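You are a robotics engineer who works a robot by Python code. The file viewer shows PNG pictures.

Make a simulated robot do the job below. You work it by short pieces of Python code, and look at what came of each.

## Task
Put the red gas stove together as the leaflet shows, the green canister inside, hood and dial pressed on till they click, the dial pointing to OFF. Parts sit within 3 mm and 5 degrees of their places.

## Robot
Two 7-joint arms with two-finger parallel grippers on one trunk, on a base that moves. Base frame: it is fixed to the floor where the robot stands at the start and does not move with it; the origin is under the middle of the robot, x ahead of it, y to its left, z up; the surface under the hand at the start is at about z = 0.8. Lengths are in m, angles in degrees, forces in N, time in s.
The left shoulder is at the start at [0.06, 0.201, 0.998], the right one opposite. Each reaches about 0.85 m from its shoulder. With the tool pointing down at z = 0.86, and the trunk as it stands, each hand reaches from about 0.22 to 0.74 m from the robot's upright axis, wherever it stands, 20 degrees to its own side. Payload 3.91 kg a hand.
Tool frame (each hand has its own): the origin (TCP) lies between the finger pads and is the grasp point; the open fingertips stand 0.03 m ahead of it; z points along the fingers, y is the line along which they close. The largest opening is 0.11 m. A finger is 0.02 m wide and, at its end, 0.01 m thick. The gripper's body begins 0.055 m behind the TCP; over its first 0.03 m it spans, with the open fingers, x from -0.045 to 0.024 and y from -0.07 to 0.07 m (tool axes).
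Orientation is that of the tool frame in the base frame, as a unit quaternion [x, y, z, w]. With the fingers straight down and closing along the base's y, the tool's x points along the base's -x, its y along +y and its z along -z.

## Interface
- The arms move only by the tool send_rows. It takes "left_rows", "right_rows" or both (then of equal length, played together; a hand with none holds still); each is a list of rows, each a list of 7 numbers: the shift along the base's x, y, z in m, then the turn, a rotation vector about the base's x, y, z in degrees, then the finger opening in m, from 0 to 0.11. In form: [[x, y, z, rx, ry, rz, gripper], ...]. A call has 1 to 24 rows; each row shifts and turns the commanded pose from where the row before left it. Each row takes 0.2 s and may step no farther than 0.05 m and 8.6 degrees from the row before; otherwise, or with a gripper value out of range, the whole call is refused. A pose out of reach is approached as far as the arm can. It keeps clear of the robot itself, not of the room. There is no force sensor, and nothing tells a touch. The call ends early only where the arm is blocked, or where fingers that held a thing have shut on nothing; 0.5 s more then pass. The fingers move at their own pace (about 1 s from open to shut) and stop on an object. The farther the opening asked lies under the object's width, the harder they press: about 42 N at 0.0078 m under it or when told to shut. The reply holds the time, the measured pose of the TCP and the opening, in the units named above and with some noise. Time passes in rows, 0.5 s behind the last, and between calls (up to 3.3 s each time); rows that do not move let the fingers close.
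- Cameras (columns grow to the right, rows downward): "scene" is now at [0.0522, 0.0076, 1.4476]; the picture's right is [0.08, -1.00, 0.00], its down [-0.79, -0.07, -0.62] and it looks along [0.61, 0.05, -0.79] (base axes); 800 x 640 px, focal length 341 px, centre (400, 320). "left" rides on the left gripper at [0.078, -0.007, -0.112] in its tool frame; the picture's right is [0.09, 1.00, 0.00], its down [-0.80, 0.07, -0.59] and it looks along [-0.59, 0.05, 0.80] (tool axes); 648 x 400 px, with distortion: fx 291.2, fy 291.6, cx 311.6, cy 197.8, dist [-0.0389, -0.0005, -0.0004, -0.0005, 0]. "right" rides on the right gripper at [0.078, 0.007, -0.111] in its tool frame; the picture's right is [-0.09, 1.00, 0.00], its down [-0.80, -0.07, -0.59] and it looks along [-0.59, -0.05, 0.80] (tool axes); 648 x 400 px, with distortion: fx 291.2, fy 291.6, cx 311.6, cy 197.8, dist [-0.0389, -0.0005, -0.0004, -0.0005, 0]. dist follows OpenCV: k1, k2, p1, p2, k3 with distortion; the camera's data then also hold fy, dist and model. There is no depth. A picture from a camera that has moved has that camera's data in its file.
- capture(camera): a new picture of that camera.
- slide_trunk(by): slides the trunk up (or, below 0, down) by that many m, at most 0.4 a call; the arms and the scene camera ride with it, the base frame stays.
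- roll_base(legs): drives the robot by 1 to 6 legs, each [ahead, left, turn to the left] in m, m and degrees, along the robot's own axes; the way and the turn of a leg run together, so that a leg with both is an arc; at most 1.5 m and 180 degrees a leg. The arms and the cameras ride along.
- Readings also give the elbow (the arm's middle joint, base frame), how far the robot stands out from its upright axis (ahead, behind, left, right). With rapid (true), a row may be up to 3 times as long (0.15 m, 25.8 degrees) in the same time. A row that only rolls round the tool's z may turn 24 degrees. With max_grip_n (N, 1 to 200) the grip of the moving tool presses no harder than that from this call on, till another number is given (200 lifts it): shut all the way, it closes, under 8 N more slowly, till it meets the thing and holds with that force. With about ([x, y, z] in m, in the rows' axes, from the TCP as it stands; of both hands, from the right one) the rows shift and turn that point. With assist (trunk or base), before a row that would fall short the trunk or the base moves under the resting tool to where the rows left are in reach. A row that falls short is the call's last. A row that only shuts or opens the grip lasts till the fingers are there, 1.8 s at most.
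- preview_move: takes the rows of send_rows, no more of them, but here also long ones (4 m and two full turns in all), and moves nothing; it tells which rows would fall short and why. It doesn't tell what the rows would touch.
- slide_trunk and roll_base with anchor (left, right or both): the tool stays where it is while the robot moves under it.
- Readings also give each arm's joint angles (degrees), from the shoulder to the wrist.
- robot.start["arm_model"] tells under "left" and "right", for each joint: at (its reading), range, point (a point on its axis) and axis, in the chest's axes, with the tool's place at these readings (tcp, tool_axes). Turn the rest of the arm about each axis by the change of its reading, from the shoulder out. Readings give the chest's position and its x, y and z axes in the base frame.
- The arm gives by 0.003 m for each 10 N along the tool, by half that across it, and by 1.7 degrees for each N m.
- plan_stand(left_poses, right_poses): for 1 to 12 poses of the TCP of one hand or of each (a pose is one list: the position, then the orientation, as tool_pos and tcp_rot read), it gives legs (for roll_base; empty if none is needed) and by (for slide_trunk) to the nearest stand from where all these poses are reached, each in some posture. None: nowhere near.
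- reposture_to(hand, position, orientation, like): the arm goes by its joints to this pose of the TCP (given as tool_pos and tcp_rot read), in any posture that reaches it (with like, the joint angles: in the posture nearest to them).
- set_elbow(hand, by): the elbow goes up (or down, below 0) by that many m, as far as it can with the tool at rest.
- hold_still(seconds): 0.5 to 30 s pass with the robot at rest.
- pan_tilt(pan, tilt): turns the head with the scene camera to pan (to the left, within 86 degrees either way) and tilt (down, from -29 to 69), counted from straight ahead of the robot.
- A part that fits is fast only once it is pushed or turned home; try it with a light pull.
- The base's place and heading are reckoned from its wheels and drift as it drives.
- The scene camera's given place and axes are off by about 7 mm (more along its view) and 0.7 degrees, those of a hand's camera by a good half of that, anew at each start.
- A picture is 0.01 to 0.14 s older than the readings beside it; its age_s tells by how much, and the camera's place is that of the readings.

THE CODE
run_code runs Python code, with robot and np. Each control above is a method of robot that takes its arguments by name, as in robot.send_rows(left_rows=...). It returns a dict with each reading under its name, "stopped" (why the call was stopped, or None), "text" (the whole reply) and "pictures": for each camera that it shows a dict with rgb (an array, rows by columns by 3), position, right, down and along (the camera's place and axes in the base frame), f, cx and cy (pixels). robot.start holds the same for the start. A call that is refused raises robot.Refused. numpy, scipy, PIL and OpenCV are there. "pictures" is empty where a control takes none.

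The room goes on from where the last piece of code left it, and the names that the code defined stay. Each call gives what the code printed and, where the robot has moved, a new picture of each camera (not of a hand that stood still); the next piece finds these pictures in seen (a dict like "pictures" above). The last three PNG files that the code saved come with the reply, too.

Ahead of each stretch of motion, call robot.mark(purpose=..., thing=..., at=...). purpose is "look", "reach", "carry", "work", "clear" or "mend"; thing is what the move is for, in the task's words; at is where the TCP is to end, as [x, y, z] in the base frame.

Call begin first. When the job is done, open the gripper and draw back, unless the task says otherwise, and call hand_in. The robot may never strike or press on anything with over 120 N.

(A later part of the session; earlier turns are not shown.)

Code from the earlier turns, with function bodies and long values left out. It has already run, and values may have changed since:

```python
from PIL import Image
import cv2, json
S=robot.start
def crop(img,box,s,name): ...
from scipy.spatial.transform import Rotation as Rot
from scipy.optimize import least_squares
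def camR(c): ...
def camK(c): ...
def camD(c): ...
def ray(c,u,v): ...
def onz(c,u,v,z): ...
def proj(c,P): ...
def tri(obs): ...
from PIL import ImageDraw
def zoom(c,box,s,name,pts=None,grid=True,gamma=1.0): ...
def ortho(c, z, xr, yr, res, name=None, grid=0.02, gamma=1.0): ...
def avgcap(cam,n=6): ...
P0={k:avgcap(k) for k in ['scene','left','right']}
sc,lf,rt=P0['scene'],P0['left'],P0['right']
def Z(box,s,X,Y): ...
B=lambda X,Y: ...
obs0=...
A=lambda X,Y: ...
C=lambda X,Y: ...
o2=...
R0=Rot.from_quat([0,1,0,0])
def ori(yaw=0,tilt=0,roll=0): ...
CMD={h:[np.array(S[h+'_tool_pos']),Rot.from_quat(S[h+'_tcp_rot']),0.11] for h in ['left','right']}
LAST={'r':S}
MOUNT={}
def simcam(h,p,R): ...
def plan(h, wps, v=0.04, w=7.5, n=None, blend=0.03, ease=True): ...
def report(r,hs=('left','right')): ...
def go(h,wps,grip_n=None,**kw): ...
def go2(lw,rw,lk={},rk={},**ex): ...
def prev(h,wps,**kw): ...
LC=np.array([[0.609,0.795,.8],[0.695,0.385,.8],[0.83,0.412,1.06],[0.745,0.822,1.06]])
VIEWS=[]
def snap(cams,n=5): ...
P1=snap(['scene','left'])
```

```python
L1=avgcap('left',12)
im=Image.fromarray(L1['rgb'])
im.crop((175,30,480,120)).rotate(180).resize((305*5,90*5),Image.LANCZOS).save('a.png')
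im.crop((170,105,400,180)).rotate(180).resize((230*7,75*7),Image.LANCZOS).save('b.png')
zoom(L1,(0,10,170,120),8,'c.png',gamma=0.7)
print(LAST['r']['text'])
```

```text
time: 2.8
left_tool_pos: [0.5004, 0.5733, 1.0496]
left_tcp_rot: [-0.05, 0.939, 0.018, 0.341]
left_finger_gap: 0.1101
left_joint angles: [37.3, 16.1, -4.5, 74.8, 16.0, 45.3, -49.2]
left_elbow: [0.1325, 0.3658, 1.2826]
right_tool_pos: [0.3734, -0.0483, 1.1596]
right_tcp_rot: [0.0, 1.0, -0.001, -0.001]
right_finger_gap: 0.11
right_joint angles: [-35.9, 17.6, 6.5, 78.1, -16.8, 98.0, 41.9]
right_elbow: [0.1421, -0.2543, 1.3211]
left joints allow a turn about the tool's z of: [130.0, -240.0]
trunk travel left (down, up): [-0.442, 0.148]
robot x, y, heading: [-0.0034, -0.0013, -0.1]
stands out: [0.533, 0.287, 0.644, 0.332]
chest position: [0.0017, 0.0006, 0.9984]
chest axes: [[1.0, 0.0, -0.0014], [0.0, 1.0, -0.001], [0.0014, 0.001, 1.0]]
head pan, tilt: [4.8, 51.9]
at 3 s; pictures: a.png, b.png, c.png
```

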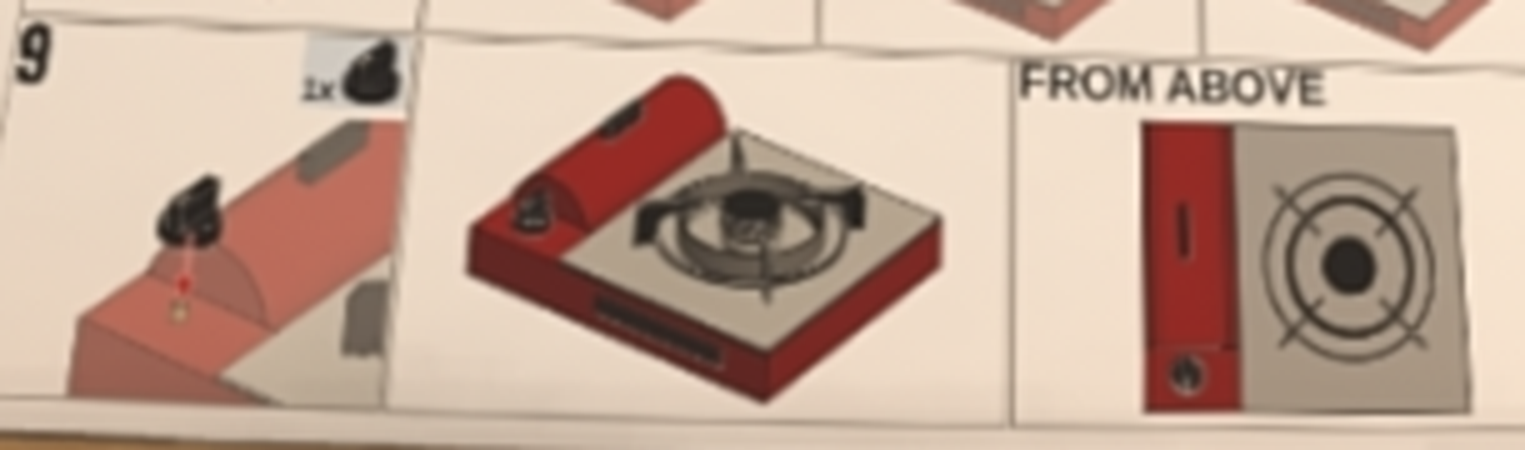

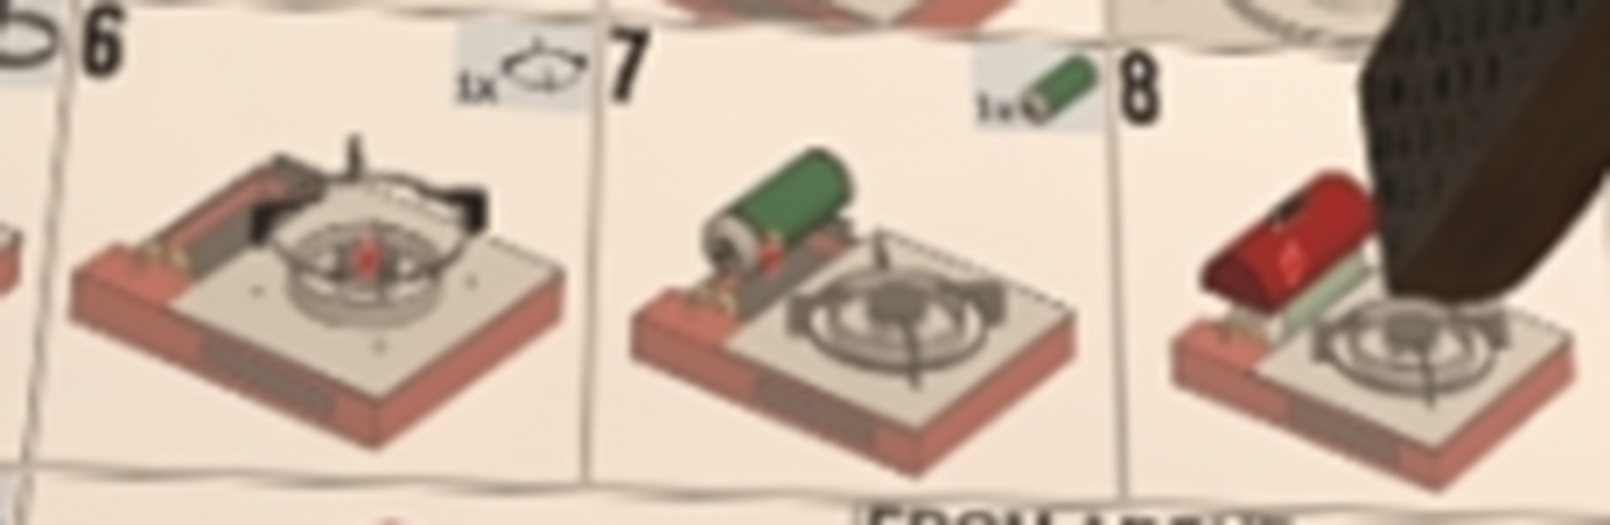

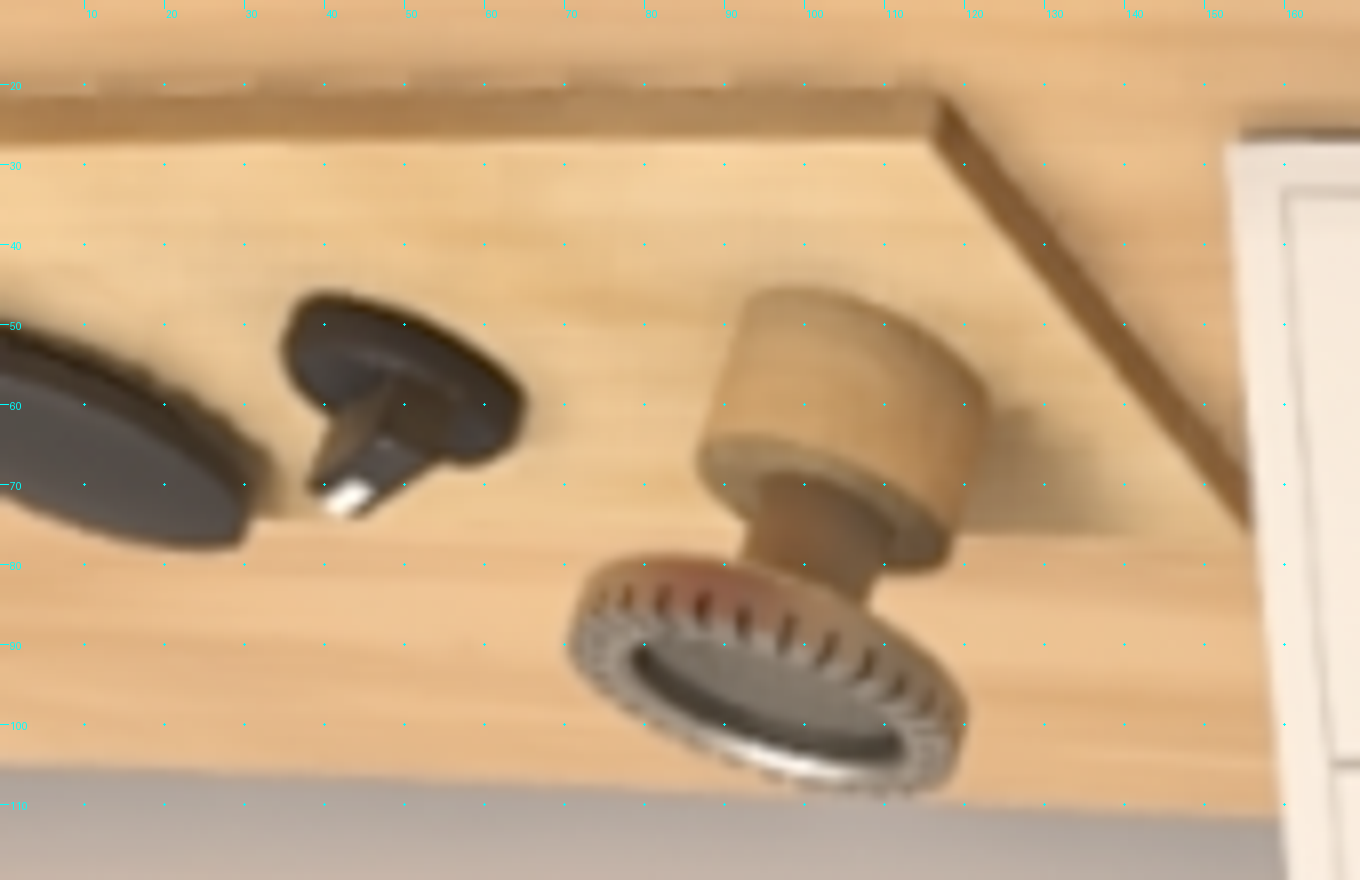

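```python
robot.mark(purpose='reach',thing='top plate',at=[0.46,0.612,0.835])
go('left',[((0.458,0.612,0.96),ori(-10.7),0.085)])
P2=snap(['left'])
zoom(P2['left'],(130,0,490,250),3.6,'a.png')
```

```text
t 4.8 stopped: None
left [0.4569 0.6103 0.9603] err mm [-1.1 -1.7  0.3] rot err [0.01 0.11 0.03] gap 0.086 q [33.8, 36.8, -12.6, 48.7, -7.2, 81.3, -53.4]
view 5 left
at 5 s; pictures: scene, left, a.png
```

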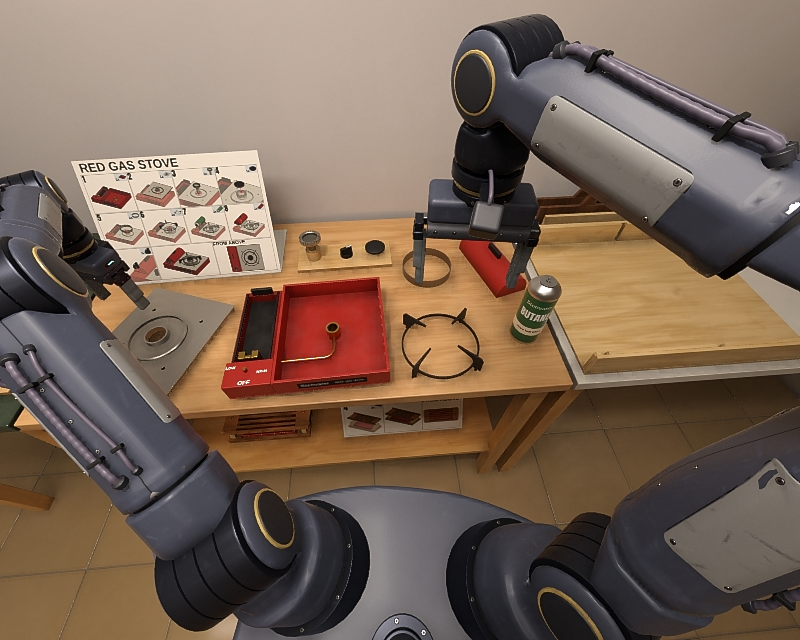

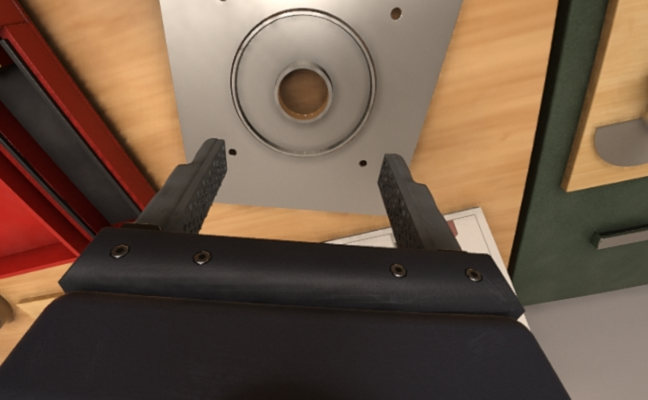

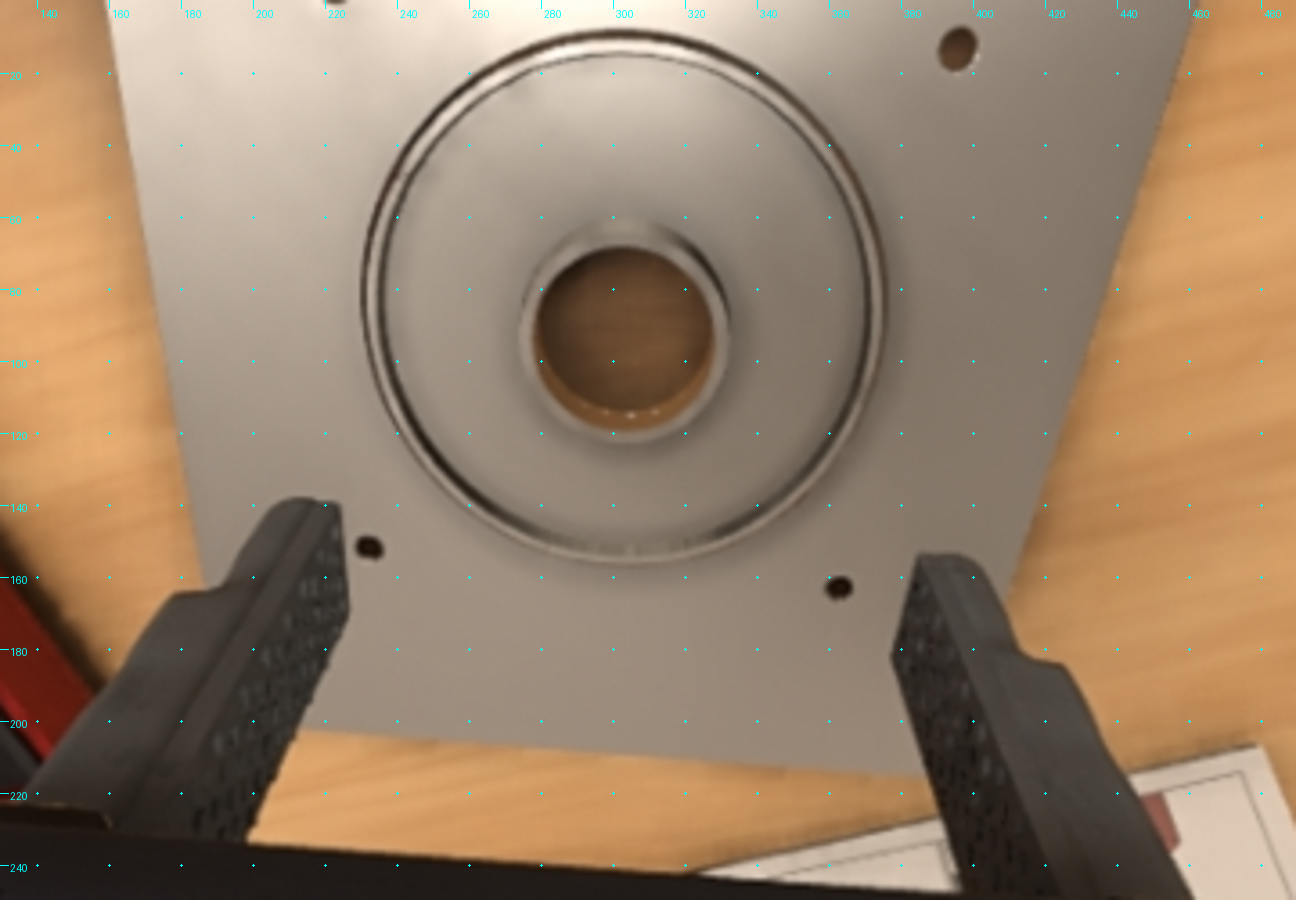

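```python
def tiles(items,name,r=12,s=10,cols=5,gamma=1.0):
    # items: (view,u,v,label); crosshair marks (u,v)
    W=2*r*s; rows=(len(items)+cols-1)//cols; out=Image.new('RGB',(cols*(W+4),rows*(W+4)))
    for i,(c,u,v,lab) in enumerate(items):
        g=(np.arange(W)+.5)/s-r; U,V=np.meshgrid(u+g,v+g)
        t=cv2.remap(c['rgb'],U.astype(np.float32),V.astype(np.float32),cv2.INTER_CUBIC)
        if gamma!=1:t=(255*(t/255.)**gamma).astype(np.uint8)
        im=Image.fromarray(t);d=ImageDraw.Draw(im);m=W/2
        for a,b in [(-20,-5),(5,20)]:
            d.line([m+a,m,m+b,m],fill=(0,255,255));d.line([m,m+a,m,m+b],fill=(0,255,255))
        d.text((2,2),f"{lab} v{c.get('id')} {u:.1f},{v:.1f}",fill=(0,255,0))
        out.paste(im,((i%cols)*(W+4),(i//cols)*(W+4)))
    out.save(name)
V=VIEWS
zoom(V[1],(170,120,440,200),5,'a.png',gamma=.7)
zoom(V[2],(170,120,460,200),5,'b.png',gamma=.7)
zoom(V[2],(190,40,460,260),4.5,'c.png')
for i,g in [(1,.11),(5,.086),(2,.11)]:
    c=simcam(V[i]['name'],[0,0,0],Rot.identity())
    print(i,proj(c,[[x,y*g/2,.03] for y in(-1,1) for x in (.01,-.01)]).round(1).tolist())
```

```text
1 [[207.6, 136.5], [212.0, 169.6], [414.7, 152.6], [404.6, 183.4]]
5 [[230.7, 138.2], [233.5, 171.1], [392.9, 150.8], [384.4, 181.9]]
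2 [[208.9, 152.1], [219.0, 182.7], [414.3, 135.5], [410.2, 168.3]]
at 5 s; pictures: a.png, b.png, c.png
```

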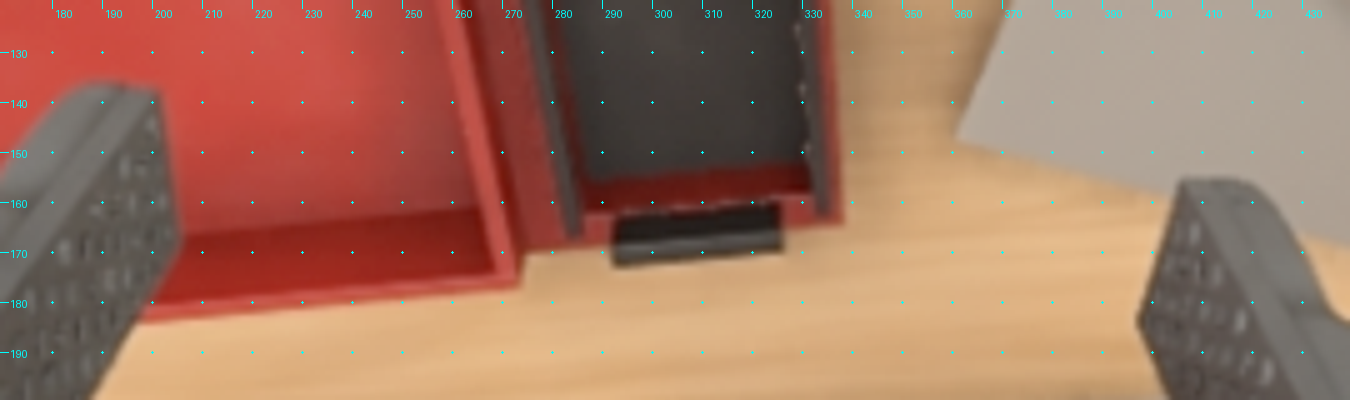

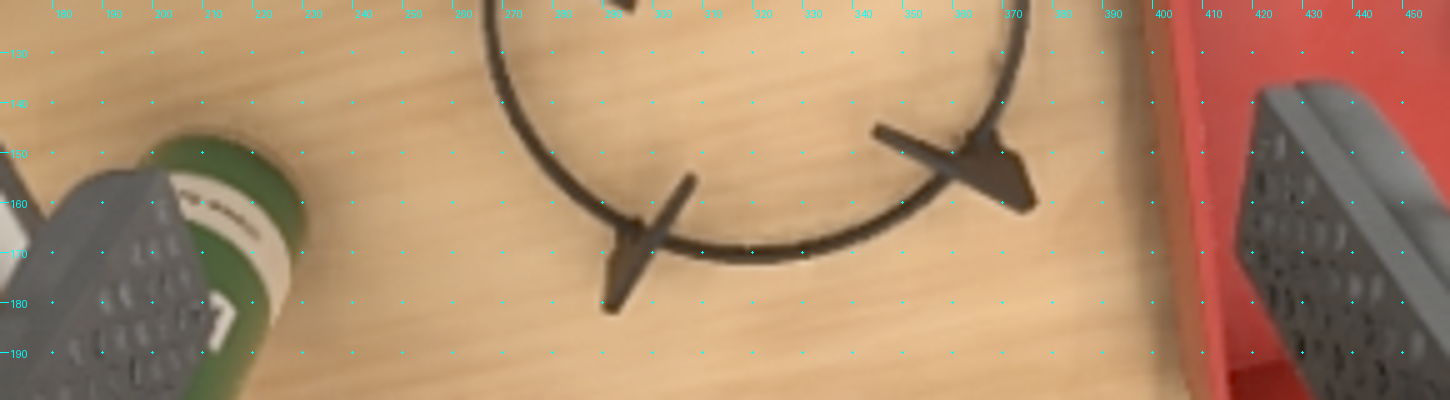

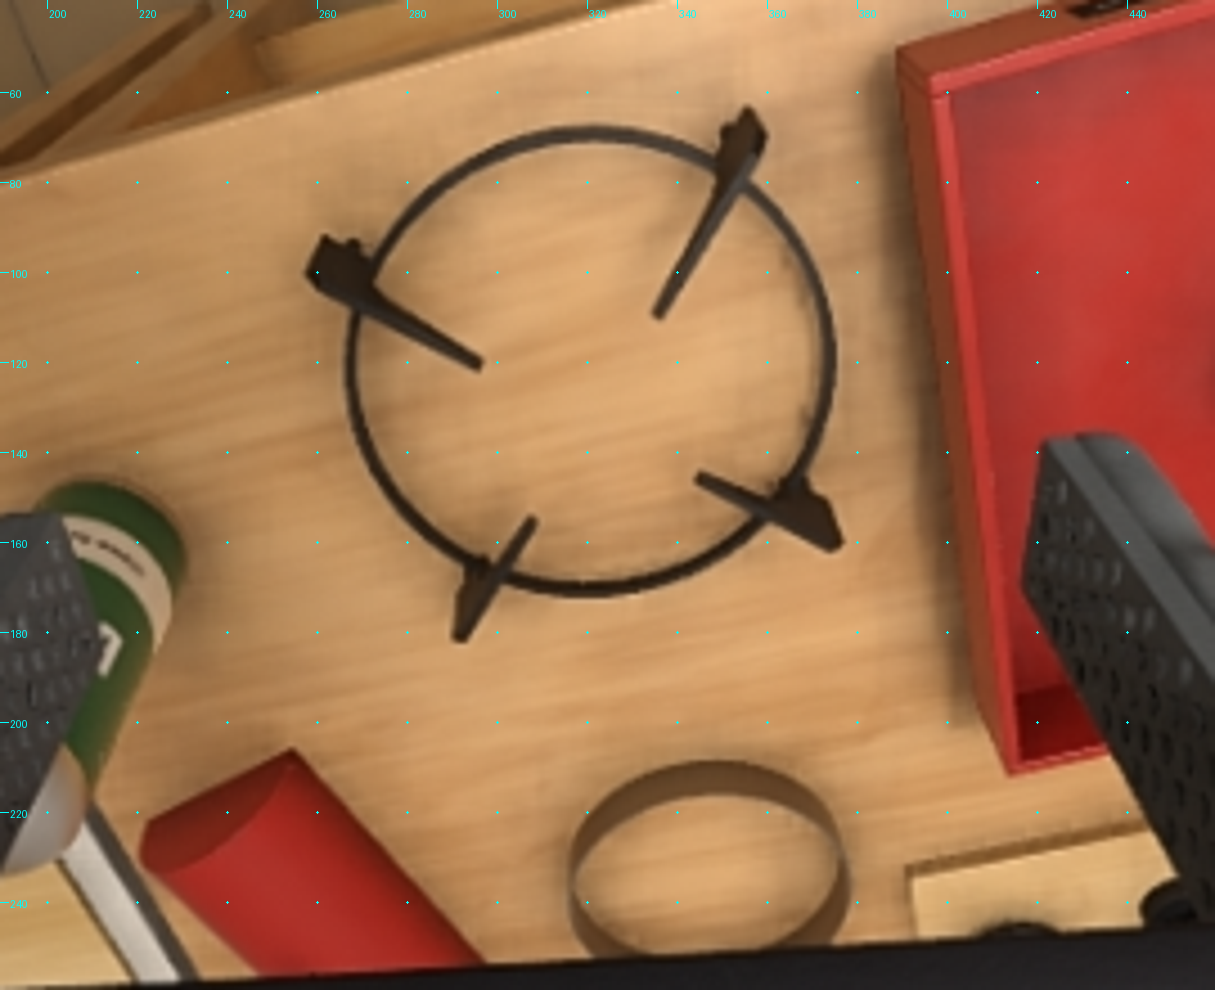

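```python
for i in range(3):
    r=robot.capture(camera='left'); print(r['pictures']['left']['position'],r['pictures']['left']['along'],list(r.keys()))
print(simcam('left',LAST['r']['left_tool_pos'],Rot.from_quat(LAST['r']['left_tcp_rot']))['position'],simcam('left',*CMD['left'][:2])['position'])
OBS={}
for k,o in {**obs0,**o2}.items():
    OBS[k]={c['id']:(u,v) for c,u,v in o}
OBS['c1'][2]=OBS.pop('platecorner')[2]
F=lambda X,Y:Z((130,0),3.6,X,Y)
OBS['h1'][5]=F(369,547);OBS['h2'][5]=F(838,587);OBS['h3'][5]=F(958,49);OBS['leafBL'][5]=F(1258,744);OBS['col'][5]=F(625,341)
OBS['leafBL'][4]=(496,34.5);OBS['leafBR'][4]=(152.8,27.3);OBS['c2'][4]=(414.5,18.3)
OBS['leafTL']={1:(619.5,385.5),3:(70.7,160.7)}
OBS['boardL']={4:(116,27),0:(297.5,269),1:(280,211)}
OBS['boardR']={0:(391,263),2:(391.8,234.5)}
OBS['lfburn']={4:(209.7,66.5),0:(250,257.5),1:(346.5,230),2:(587.3,218)}
OBS['white']={4:(42.8,71.6),0:(348.3,246)}
OBS['burner']={4:(95.5,97),0:(309.5,237)}
F=lambda X,Y:Z((190,40),4.5,X,Y); G=lambda X,Y:Z((200,210),3.5,X,Y)
OBS['t1']={2:F(657,317),0:G(807,483)};OBS['t2']={2:F(481,367),0:G(903,474)};OBS['t3']={2:F(697,478),0:G(790,407),1:(5,94)};OBS['t4']={2:F(533,518),0:G(881,397)}
OBS['hoodc']={2:F(293,749),0:G(1039,306)}
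OBS['tablec']={2:(139,94),0:(571,383)}
OBS['clipL']={0:Z((205,265),6,275,143),1:Z((100,0),4.5,1021,767),2:Z((380,0),4.5,983,763)}
OBS['clipR']={0:Z((205,265),6,400,133),1:Z((100,0),4.5,866,781),2:Z((380,0),4.5,848,796)}
def showobs(keys,name,**kw): tiles([(V[i],*uv,k) for k in keys for i,uv in OBS[k].items()],name,**kw)
K=list(OBS)
showobs(K[:10],'a.png',r=9,s=10,cols=7);showobs(K[10:19],'b.png',r=9,s=10,cols=7);showobs(K[19:],'c.png',r=9,s=10,cols=7)
```

```text
[0.3784 0.6174 1.0717] [ 0.5916 -0.0567 -0.8042] ['stopped', 'text', 'taken', 'pictures']
[0.3784 0.6174 1.0717] [ 0.5916 -0.0567 -0.8042] ['stopped', 'text', 'taken', 'pictures']
[0.3784 0.6174 1.0717] [ 0.5916 -0.0567 -0.8042] ['stopped', 'text', 'taken', 'pictures']
[0.3791 0.6183 1.0704] [0.38   0.6201 1.0699]
at 5 s; pictures: a.png, b.png, c.png
```

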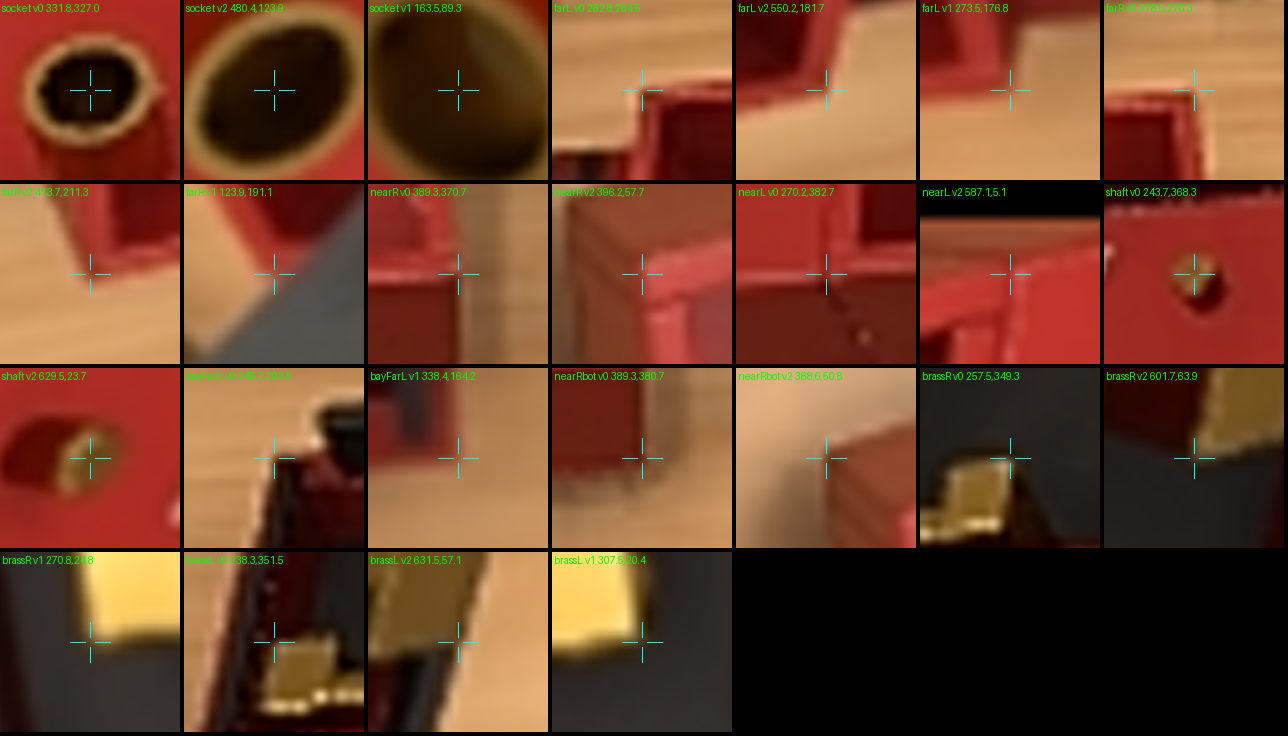

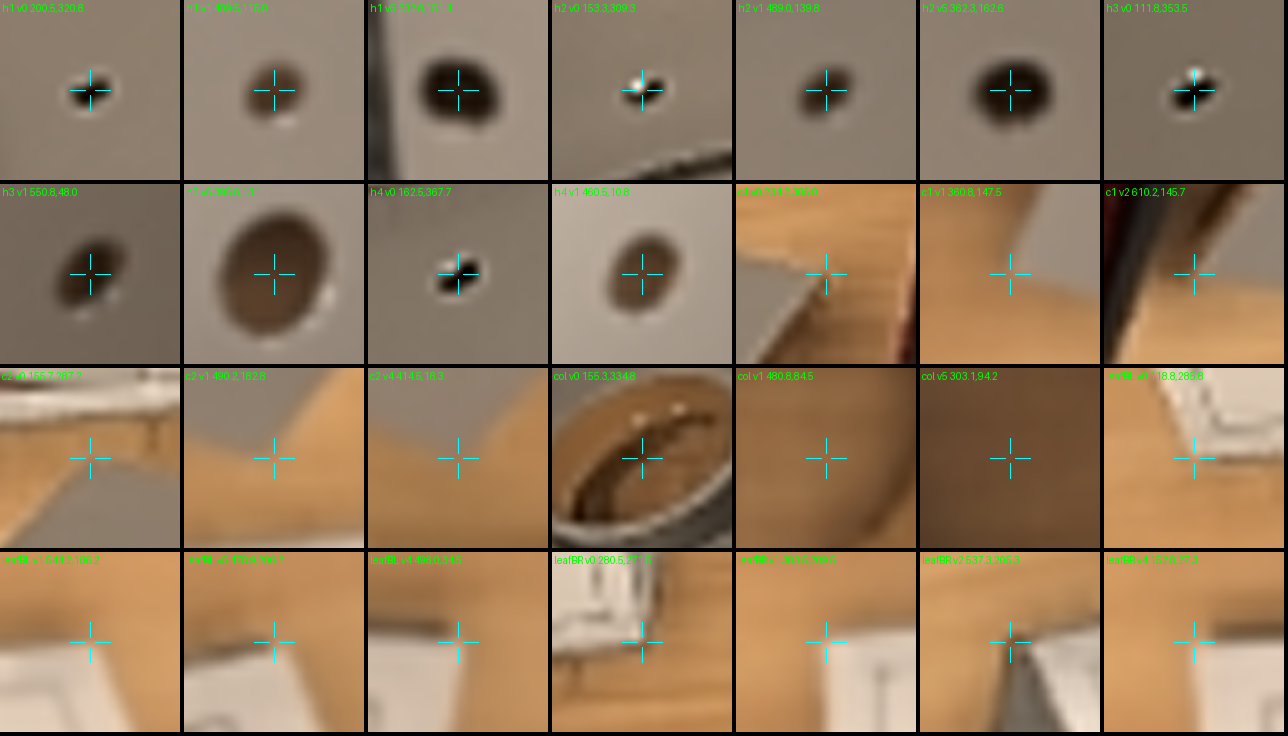

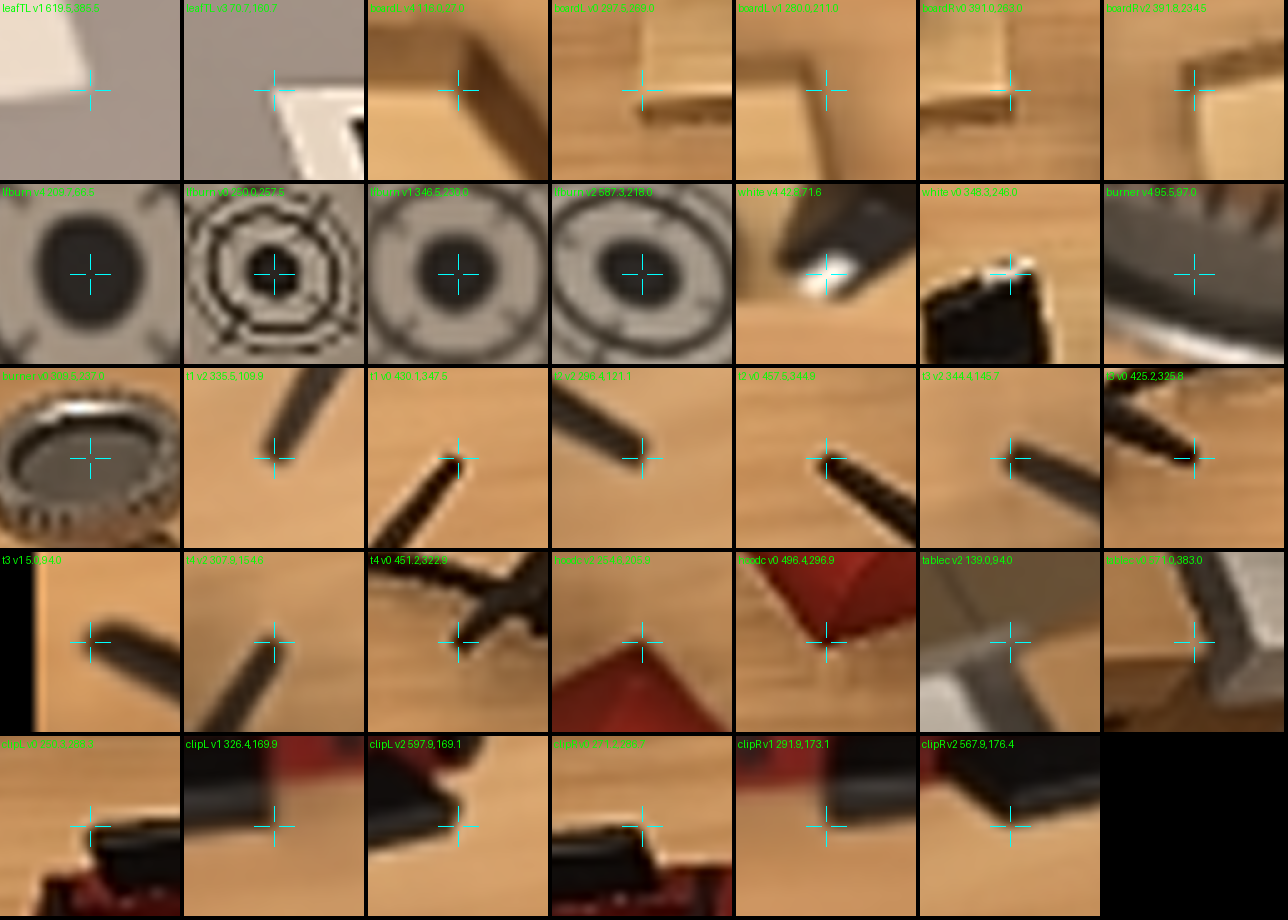

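```python
OBS['tablec']={2:(139,94.8),0:(571,384.4)};OBS['boardL'][1]=(278,210.3);OBS['boardL'][0]=(297.6,269.7);OBS['brassL'][1]=(307,20.4);OBS['leafBR'][2]=(538.5,205.2)
OBS['lfburn'][0]=(250,257.2);OBS['lfburn'][2]=(587,218);OBS['c2'][4]=(414.7,18.3);OBS['socket'][0]=(331.7,326.8);OBS['burner'][4]=(95.5,96.3)
def blob(c,u,v,r=4,dark=True,it=3):
    g=c['rgb'].astype(float).mean(2)
    for _ in range(it):
        U,W=np.meshgrid(np.arange(int(u)-r-1,int(u)+r+3),np.arange(int(v)-r-1,int(v)+r+3)); m=((U-u)**2+(W-v)**2<=r*r)&(W>=0)
        t=g[W,U]; t=-t if dark else t; w=np.clip(t-(t[m].max()+t[m].min())/2,0,None)*m; u,v=(w*U).sum()/w.sum(),(w*W).sum()/w.sum()
    return u,v
SCR={'left':[(119.5,251),(202,257.5),(398.5,270.5),(473.5,274.5)],'right':[(106,290),(191,287),(419,275),(514,270)]}
tiles([(P0[h],*uv,h) for h in SCR for uv in SCR[h]],'a.png',r=14,s=10,cols=4,gamma=.6)
# fingertip observations: hand, gap, sx, sy, u, v
FING=[('left',.1101,1,-1,201.3,137.5),('left',.1101,-1,-1,205.8,167.7),('left',.1101,1,1,405.8,155.6),('left',.1101,-1,1,396.9,183.7),
('left',.086,1,-1,223.9,139.2),('left',.086,-1,-1,226.7,169.2),('left',.086,1,1,384.3,153.7),('left',.086,-1,1,377,182),
('right',.11,1,-1,201.8,153.6),('right',.11,-1,-1,212,181.8),('right',.11,1,1,421,137.2),('right',.11,-1,1,416.5,169.2)]
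def mountavg():
    for h in ['left','right']:
        ts=[];Rs=[]
        for c in V:
            if c['name']==h:
                Rt=Rot.from_quat(c['read'][h+'_tcp_rot']).as_matrix(); ts.append(Rt.T@(c['position']-np.array(c['read'][h+'_tool_pos'])));Rs.append(camR(c)@Rt)
        print(h,np.array(ts).mean(0),np.array(ts).std(0),len(ts)); print(Rot.from_matrix(Rs).mean().as_matrix())
mountavg()
```

```text
left [ 0.078  -0.0069 -0.1108] [0.0006 0.0005 0.0006] 3
[[ 0.0871  0.9962  0.0006]
 [-0.801   0.0704 -0.5945]
 [-0.5922  0.0513  0.8041]]
right [ 0.0785  0.0071 -0.111 ] [0. 0. 0.] 1
[[-0.0885  0.9961  0.0002]
 [-0.8001 -0.071  -0.5956]
 [-0.5933 -0.0529  0.8032]]
at 5 s; pictures: a.png
```

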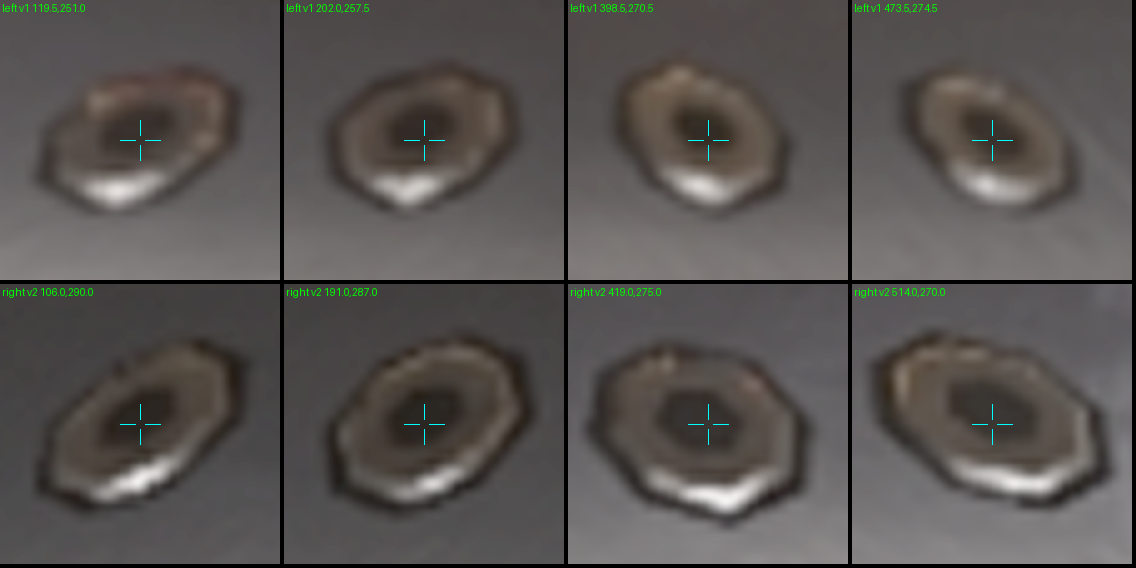

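```python
SCR={'left':[(119.5,250.4),(201.7,256.7),(398.3,270.1),(473.4,274.2)],'right':[(106,289.7),(190.9,286.5),(418.3,274.9),(513.7,269.3)]}
def orth(M):
    U,_,Vt=np.linalg.svd(np.array(M,float));return U@Vt
MOUNT={'left':(np.array([0.078,-0.007,-0.111]),orth([[0.0873,0.9962,0.0003],[-0.8009,0.0703,-0.5947],[-0.5925,0.0518,0.8039]])),
       'right':(np.array([0.078,0.007,-0.111]),orth([[-0.0873,0.9962,-0.0003],[-0.8009,-0.0703,-0.5947],[-0.5925,-0.0518,0.8039]]))}
def adj(c,d):
    M=camR(c); o=dict(c); o['position']=np.array(c['position'])+M.T@d[:3]; M2=Rot.from_rotvec(d[3:6]).as_matrix()@M
    o['right'],o['down'],o['along']=M2; return o
CAL={k:np.zeros(6) for k in['scene','left','right']}; DV={}; PT={}
SAMEZ=[['h1','h2','h3','h4','c1','c2'],['farL','farR','nearR','nearL'],['t1','t2','t3','t4'],['brassR','brassL'],['clipL','clipR'],['leafBL','leafBR'],['boardL','boardR'],['hoodc','tablec']]
EXTRA=[]
def rectc(P):
    a,b,c,d=[P[k] for k in['farL','farR','nearR','nearL']]
    return np.r_[(a-b+c-d)[:2],np.dot(a-b,c-b)/np.linalg.norm(c-b)]/0.0003
EXTRA.append(rectc)
def ba(verbose=True):
    ids=sorted({i for o in OBS.values() for i in o}); keys=[k for k in OBS if len(OBS[k])>1]; names=['scene','left','right']
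    x0=np.r_[np.concatenate([CAL[k] for k in names]),np.concatenate([DV.get(i,np.zeros(6)) for i in ids]),
      np.concatenate([PT[k] if k in PT else tri([(adj(V[i],CAL[V[i]['name']]),*uv) for i,uv in OBS[k].items()])[0] for k in keys]),[.009,.03,0,0, .024,-.06,.05,.028]]
    T={h:simcam(h,[0,0,0],Rot.identity()) for h in['left','right']}
    per={i:([j for j,k in enumerate(keys) if i in OBS[k]],np.array([OBS[k][i] for k in keys if i in OBS[k]])) for i in ids}
    def un(x):
        return dict(zip(names,x[:18].reshape(3,6))),dict(zip(ids,x[18:18+6*len(ids)].reshape(-1,6))),x[18+6*len(ids):-8].reshape(-1,3),x[-8:]
    def f(x,show=False):
        cal,dv,X,e=un(x);r=[];P=dict(zip(keys,X))
        for i in ids:
            if len(per[i][0]):
                q=proj(adj(V[i],cal[V[i]['name']]+dv[i]),X[per[i][0]])-per[i][1]; r.append(q.ravel()/0.35)
                if show: print('view',i,'rms',np.sqrt((q**2).mean()).round(2),'dv',(dv[i][:3]*1e3).round(1),np.degrees(dv[i][3:]).round(2),[(keys[j],a.round(1).tolist()) for j,a in zip(per[i][0],q) if abs(a).max()>.7])
            r.append(dv[i]/np.r_[[.0005]*3,[.0012]*3]/V[i].get('loose',1))
        TC={h:adj(T[h],cal[h]) for h in T}
        for h in T:
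            ff=[a for a in FING if a[0]==h]
            q=proj(TC[h],[[a[2]*e[0]+e[3],a[3]*(a[1]/2+e[2]),e[1]] for a in ff])-np.array([a[4:] for a in ff]); r.append(q.ravel()/.5)
            q2=proj(TC[h],[[e[4],y,e[5]] for y in(-e[6],-e[7],e[7],e[6])])-np.array(SCR[h]); r.append(q2.ravel()/.6)
            if show: print(h,'fing',q.round(1).ravel(),'scr',q2.round(1).ravel())
        r.append([(e[0]-.009)/.001,(e[1]-.03)/.0007,e[2]/.0004,e[3]/.0002])
        for k in names: r.append(cal[k]/(np.array([.005,.005,.012,.01,.01,.01])*(1 if k=='scene' else .6)))
        for g in SAMEZ:
            z=np.array([P[k][2] for k in g if k in P]); r.append((z-z.mean())/.0004)
        for fn in EXTRA: r.append(fn(P))
        return np.concatenate(r)
    s=least_squares(f,x0,loss='soft_l1',f_scale=2,x_scale=.001)
    cal,dv,X,e=un(s.x); CAL.update(cal);DV.update(dv);PT.update(zip(keys,X))
    sd=np.sqrt(np.diag(np.linalg.inv(s.jac.T@s.jac))); sc_,_,sX,_=un(sd)
    f(s.x,verbose); print('cost',s.cost,'tool',e)
    for k in names: print(k,(cal[k][:3]*1e3).round(1),np.degrees(cal[k][3:]).round(2),'sd',(sc_[k][:3]*1e3).round(1),np.degrees(sc_[k][3:]).round(2))
    if verbose:
        for k,a in zip(keys,sX): print(k,PT[k],(a*1e3).round(1))
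def cv(i):
    c=V[i] if isinstance(i,int) else i
    return adj(c,CAL[c['name']]+DV.get(c['id'],0))
ba()
```

```text
view 0 rms 0.23 dv [ 0. -0. -0.] [-0. -0. -0.] [('tablec', [0.7, -0.4])]
view 1 rms 0.18 dv [-0.2  0.5 -0. ] [0.04 0.09 0.06] []
view 2 rms 0.16 dv [ 0.1 -0.2  0.1] [0.01 0.   0.03] []
view 3 rms 0.01 dv [-0.  0. -0.] [0. 0. 0.] []
view 4 rms 0.09 dv [ 0.1 -0.4 -0.2] [-0.06  0.01 -0.02] []
view 5 rms 0.15 dv [ 0.1  0.1 -0.2] [ 0.02 -0.02 -0.03] []
left fing [ 0.3  0.3 -0.1 -0.1  0.1 -0.   0.1 -0.3  0.3  0.4  0.1  0.1  0.3 -0.   0.1 -0.3] scr [-0.2  0.  -0.2  0.  -0.1 -0.2 -0.3  0. ]
right fing [ 0.2 -0.6  0.1  1.   0.1 -0.1 -0.2 -0.2] scr [-0.1 -0.2  0.  -0.1  0.   0.4 -0.   0. ]
cost 39.17365811709456 tool [ 0.0093  0.0294  0.0008  0.      0.0212 -0.0626  0.0476  0.0262]
scene [ -0.8   0.7 -14.5] [-0.19  0.08  0.12] sd [1.5 1.9 1.6] [0.16 0.11 0.09]
left [ 4.6 -0.1 -3.9] [-0.05  0.01  0.45] sd [0.2 0.6 1.1] [0.17 0.08 0.06]
right [-0.2 -2.2  6.9] [ 0.33 -0.14  0.37] sd [0.2 0.6 1. ] [0.15 0.08 0.07]
socket [0.4908 0.2001 0.8431] [1.  0.6 1.3]
farL [0.5991 0.3424 0.8566] [1.1 0.6 1.3]
farR [0.6467 0.1133 0.8563] [1.2 0.7 1.3]
nearR [0.3843 0.0587 0.8564] [1.  0.7 1.3]
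nearL [0.3367 0.288  0.8567] [0.9 0.8 1.3]
shaft [0.3579 0.3456 0.8664] [1.  1.4 1.8]
bayFarL [0.58   0.4353 0.8368] [1.7 0.9 2.4]
nearRbot [0.3839 0.0585 0.8125] [1.3 0.9 3. ]
brassR [0.4066 0.3361 0.8611] [0.9 0.5 1.2]
brassL [0.3989 0.3741 0.8613] [0.9 0.5 1.2]
h1 [0.5055 0.5286 0.8108] [1.  0.6 1.2]
h2 [0.5301 0.6602 0.8109] [1.1 0.7 1.3]
h3 [0.3988 0.685  0.8109] [0.9 0.7 1.3]
h4 [0.374  0.5533 0.8109] [1.  0.7 1.3]
c1 [0.5625 0.4686 0.8108] [1.1 0.7 1.3]
c2 [0.6042 0.6961 0.8109] [1.3 0.9 1.3]
col [0.4519 0.6072 0.8204] [0.9 0.6 1.4]
leafBL [0.6054 0.8015 0.8044] [1.3 1.2 1.4]
leafBR [0.6962 0.3916 0.8044] [1.3 0.6 1.4]
leafTL [0.7431 0.8232 1.0695] [13.4 15.9  5.5]
boardL [0.7011 0.3458 0.8081] [1.5 0.7 1.6]
boardR [0.7502 0.093  0.8081] [2.  0.9 1.7]
lfburn [0.7026 0.4671 0.8442] [1.3 0.6 1.4]
white [0.7799 0.2156 0.837 ] [1.7 1.  1.6]
burner [0.7568 0.3112 0.8783] [1.6 0.9 1.5]
t1 [ 0.451  -0.0219  0.8484] [1.2 0.7 1.5]
t2 [ 0.4631 -0.0806  0.8483] [1.2 0.8 1.5]
t3 [ 0.5096 -0.0097  0.8482] [1.2 0.7 1.4]
t4 [ 0.5209 -0.0681  0.8484] [1.4 0.8 1.5]
hoodc [ 0.6542 -0.1899  0.8008] [3.6 1.7 4.2]
tablec [ 0.4161 -0.3292  0.8008] [1.9 2.6 4.1]
clipL [0.5788 0.4163 0.8581] [1.1 0.7 1.3]
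clipR [0.589  0.3682 0.8582] [1.1 0.6 1.3]
at 5 s; pictures: none, as the robot has not moved
```

```python
def tcp(h,c=None):
    if c is None: c=robot.capture(camera=h)['pictures'][h]; rd=LAST['r']
    else: rd=c['read']
    Rt=camR(c).T@MOUNT[h][1]; p=np.array(c['position'])-Rt@MOUNT[h][0]
    return (p+np.array(rd[h+'_tool_pos']))/2,Rot.from_matrix(Rt),p
def sync(h):
    p,R,pc=tcp(h); print('sync',h,((p-CMD[h][0])*1e3).round(1),'cam-only',((pc-CMD[h][0])*1e3).round(1),np.degrees((R*CMD[h][1].inv()).as_rotvec()).round(2)); CMD[h][0]=p
def circ(c,r,n=48,R=None):
    a=np.linspace(0,2*np.pi,n,endpoint=False); X=np.c_[r*np.cos(a),r*np.sin(a),0*a]
    return np.array(c)+(X if R is None else R.apply(X))
def seg(a,b,n=20): return np.linspace(np.array(a,float),np.array(b,float),n)
sync('left')
robot.mark(purpose='reach',thing='top plate',at=[0.452,0.607,0.842])
go('left',[((0.4521,0.6069,0.88),None,0.075),((0.4521,0.6069,0.842),None,0.072)],v=0.035)
P3=snap(['left']);c=cv(P3['left']);print(tcp('left')[::2])
zoom(c,(170,40,430,230),5,'a.png',pts=proj(c,np.r_[circ([.4521,.6069,.8205],.025),circ([.4521,.6069,.811],.061)]))
```

```text
sync left [-1.4 -1.8  0.5] cam-only [-1.7 -1.9  0.7] [0.05 0.02 0.17]
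t 6.9 stopped: None
left [0.4543 0.6082 0.8434] err mm [2.2 1.3 1.4] rot err [ 0.09 -0.24  0.03] gap 0.0731 q [36.9, 43.0, -12.0, 58.8, -6.3, 64.4, -53.4]
view 6 left
(array([0.4539, 0.6088, 0.8423]), array([0.4535, 0.6093, 0.8411]))
at 7 s; pictures: scene, left, a.png
```

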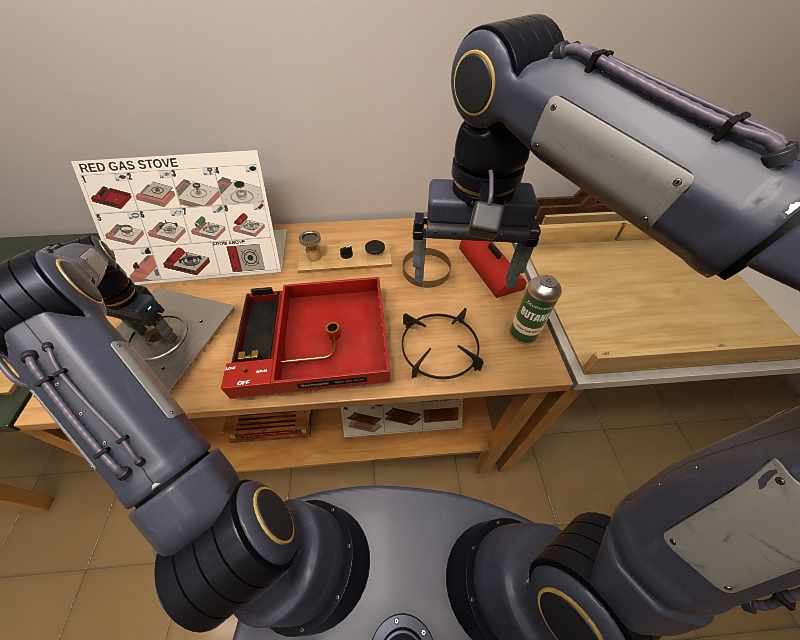

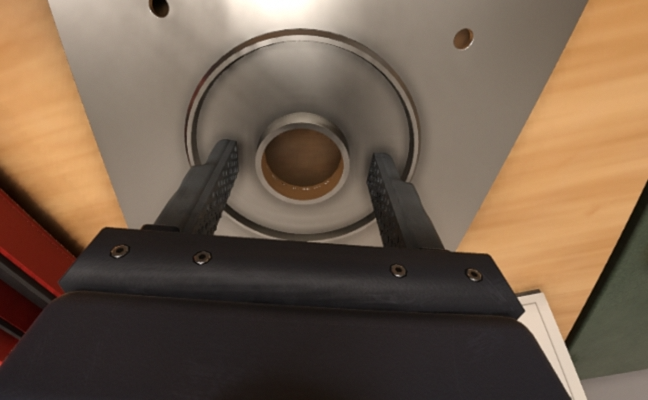

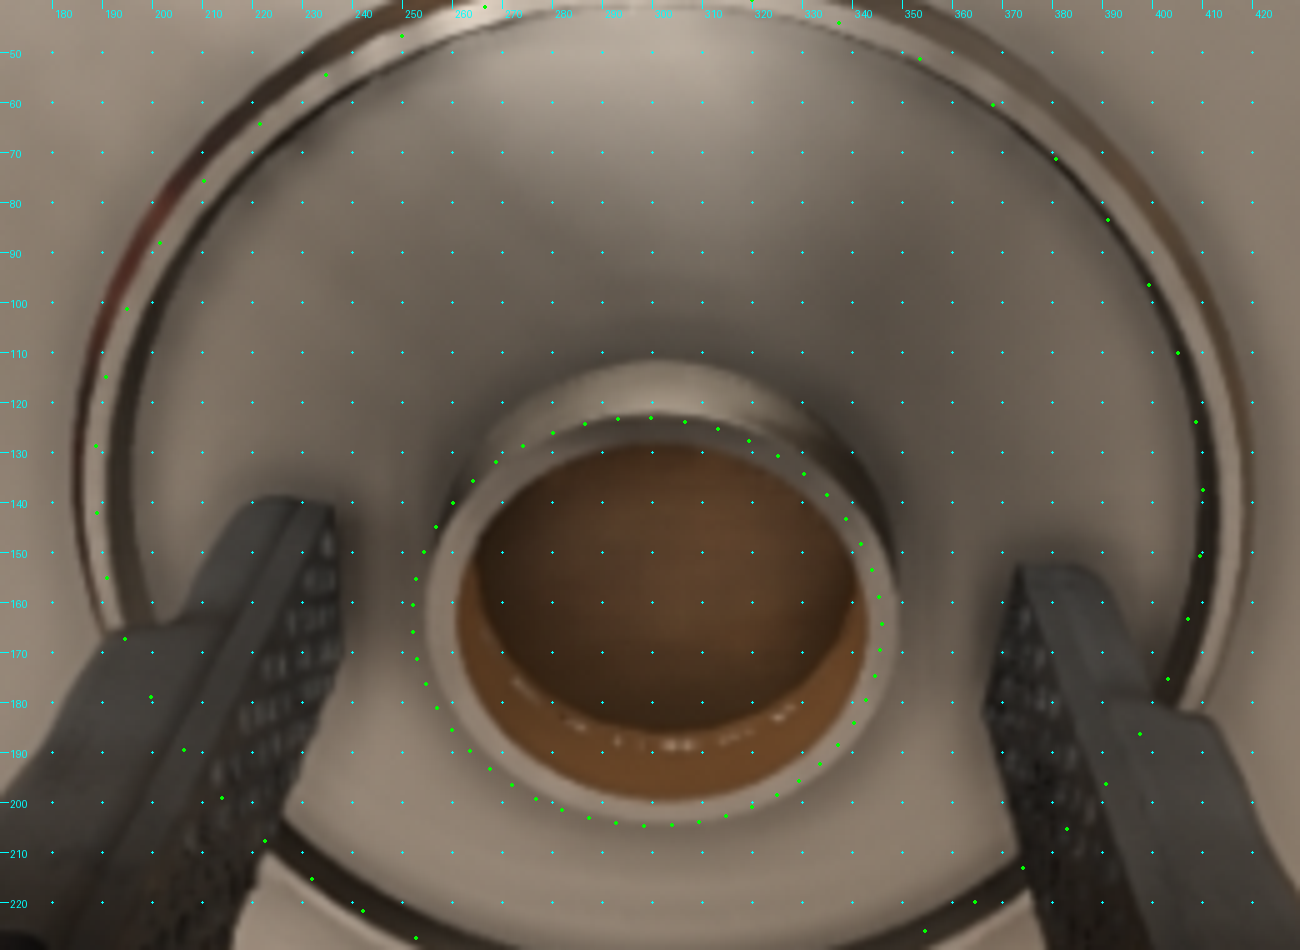

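```python
from scipy.ndimage import map_coordinates, gaussian_filter
def toolcam(c):
    t=adj(simcam(c['name'],[0,0,0],Rot.identity()),CAL[c['name']]); t['rgb']=c['rgb']; t['id']=c['id']; return t
def edges(c,X,rng=3,thr=3,sign=0,ch=None):
    uv=proj(c,X); t=np.gradient(uv,axis=0); n=np.c_[t[:,1],-t[:,0]]; n/=np.linalg.norm(n,axis=1)[:,None]; tt=np.c_[-n[:,1],n[:,0]]
    ss=np.arange(-rng-1,rng+1.01,.1); img=c['rgb'].astype(float); H,W=img.shape[:2]
    chans=[img[...,k] for k in range(3)] if ch is None else [img@np.array(ch,float)]
    pr=0
    for o in(-1,0,1):
        q=uv[:,None]+ss[None,:,None]*n[:,None]+o*tt[:,None]
        pr=pr+np.stack([map_coordinates(a,[q[...,1],q[...,0]],order=3,mode='nearest') for a in chans],-1)/3
    g=(pr[:,20:]-pr[:,:-20])/2; s2=ss[10:-10]
    m=np.sqrt((g**2).mean(-1)) if sign==0 else sign*g.mean(-1)
    j=m.argmax(1); ok=(m.max(1)>thr)&(j>0)&(j<len(s2)-1)&(uv[:,0]>3)&(uv[:,0]<W-4)&(uv[:,1]>3)&(uv[:,1]<H-4)
    return uv+s2[j][:,None]*n,n,ok
def efit(fn,x0,rngs=(4,2.5,1.5),prior=None,thr=3,verbose=True):
    # fn(x) -> list of (cam, pts3d[, sign[, channel]])
    x=np.array(x0,float)
    for rng in rngs:
        E=[edges(a[0],a[1],rng,thr,*a[2:]) for a in fn(x)]
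        def f(y):
            r=[((proj(a[0],a[1])-e[0])*e[1]).sum(1)[e[2]]/.3 for a,e in zip(fn(y),E)]
            if prior is not None: r.append((y-np.array(x0))/np.array(prior))
            return np.concatenate(r)
        s=least_squares(f,x,loss='cauchy',f_scale=1.5,x_scale='jac'); x=s.x
    if verbose: print('fit',x,'med',[(int(e[2].sum()),np.round(np.median(abs(((proj(a[0],a[1])-e[0])*e[1]).sum(1)[e[2]])),2).item() if e[2].any() else None) for a,e in zip(fn(x),E)])
    return x
t=toolcam(P3['left'])
x=efit(lambda x:[(t,circ(x[:3],x[3])),(t,circ(x[:3],x[4]))],[0,0,.021,.025,.022],prior=[1,1,1e-5,1,1])
c5=cv(5);c1=cv(1)
y=efit(lambda x:[(c5,circ(x[:3],x[3])),(c1,circ(x[:3],x[3]))],[.452,.607,.8205,.022])
print(onz(t,301,111.5,.029),onz(t,301,111.5,.031),onz(t,301,111.5,.033))
OBS['h4'][6]=(159,5.5);OBS['h3'][6]=(463.3,38.8);OBS['leafBL'][6]=(540.5,290.5);OBS['col'][6]=tuple(proj(t,x[:3])[0])
OBS['col'][5]=tuple(proj(c5,efit(lambda x:[(c5,circ(x[:3],.022))],y[:3]))[0])
showobs(['h3','h4','leafBL'],'a.png',r=14,s=8,cols=6)
```

```text
fit [ 0.0014 -0.0011  0.021   0.0251  0.022 ] med [(48, 0.09), (48, 0.05)]
fit [0.4524 0.6069 0.8217 0.0218] med [(48, 0.12), (40, 0.08)]
[ 0.0286 -0.0038  0.029 ] [ 0.0279 -0.0039  0.031 ] [ 0.0272 -0.0039  0.033 ]
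fit [0.4529 0.6068 0.8202] med [(48, 0.08)]
at 7 s; pictures: a.png
```

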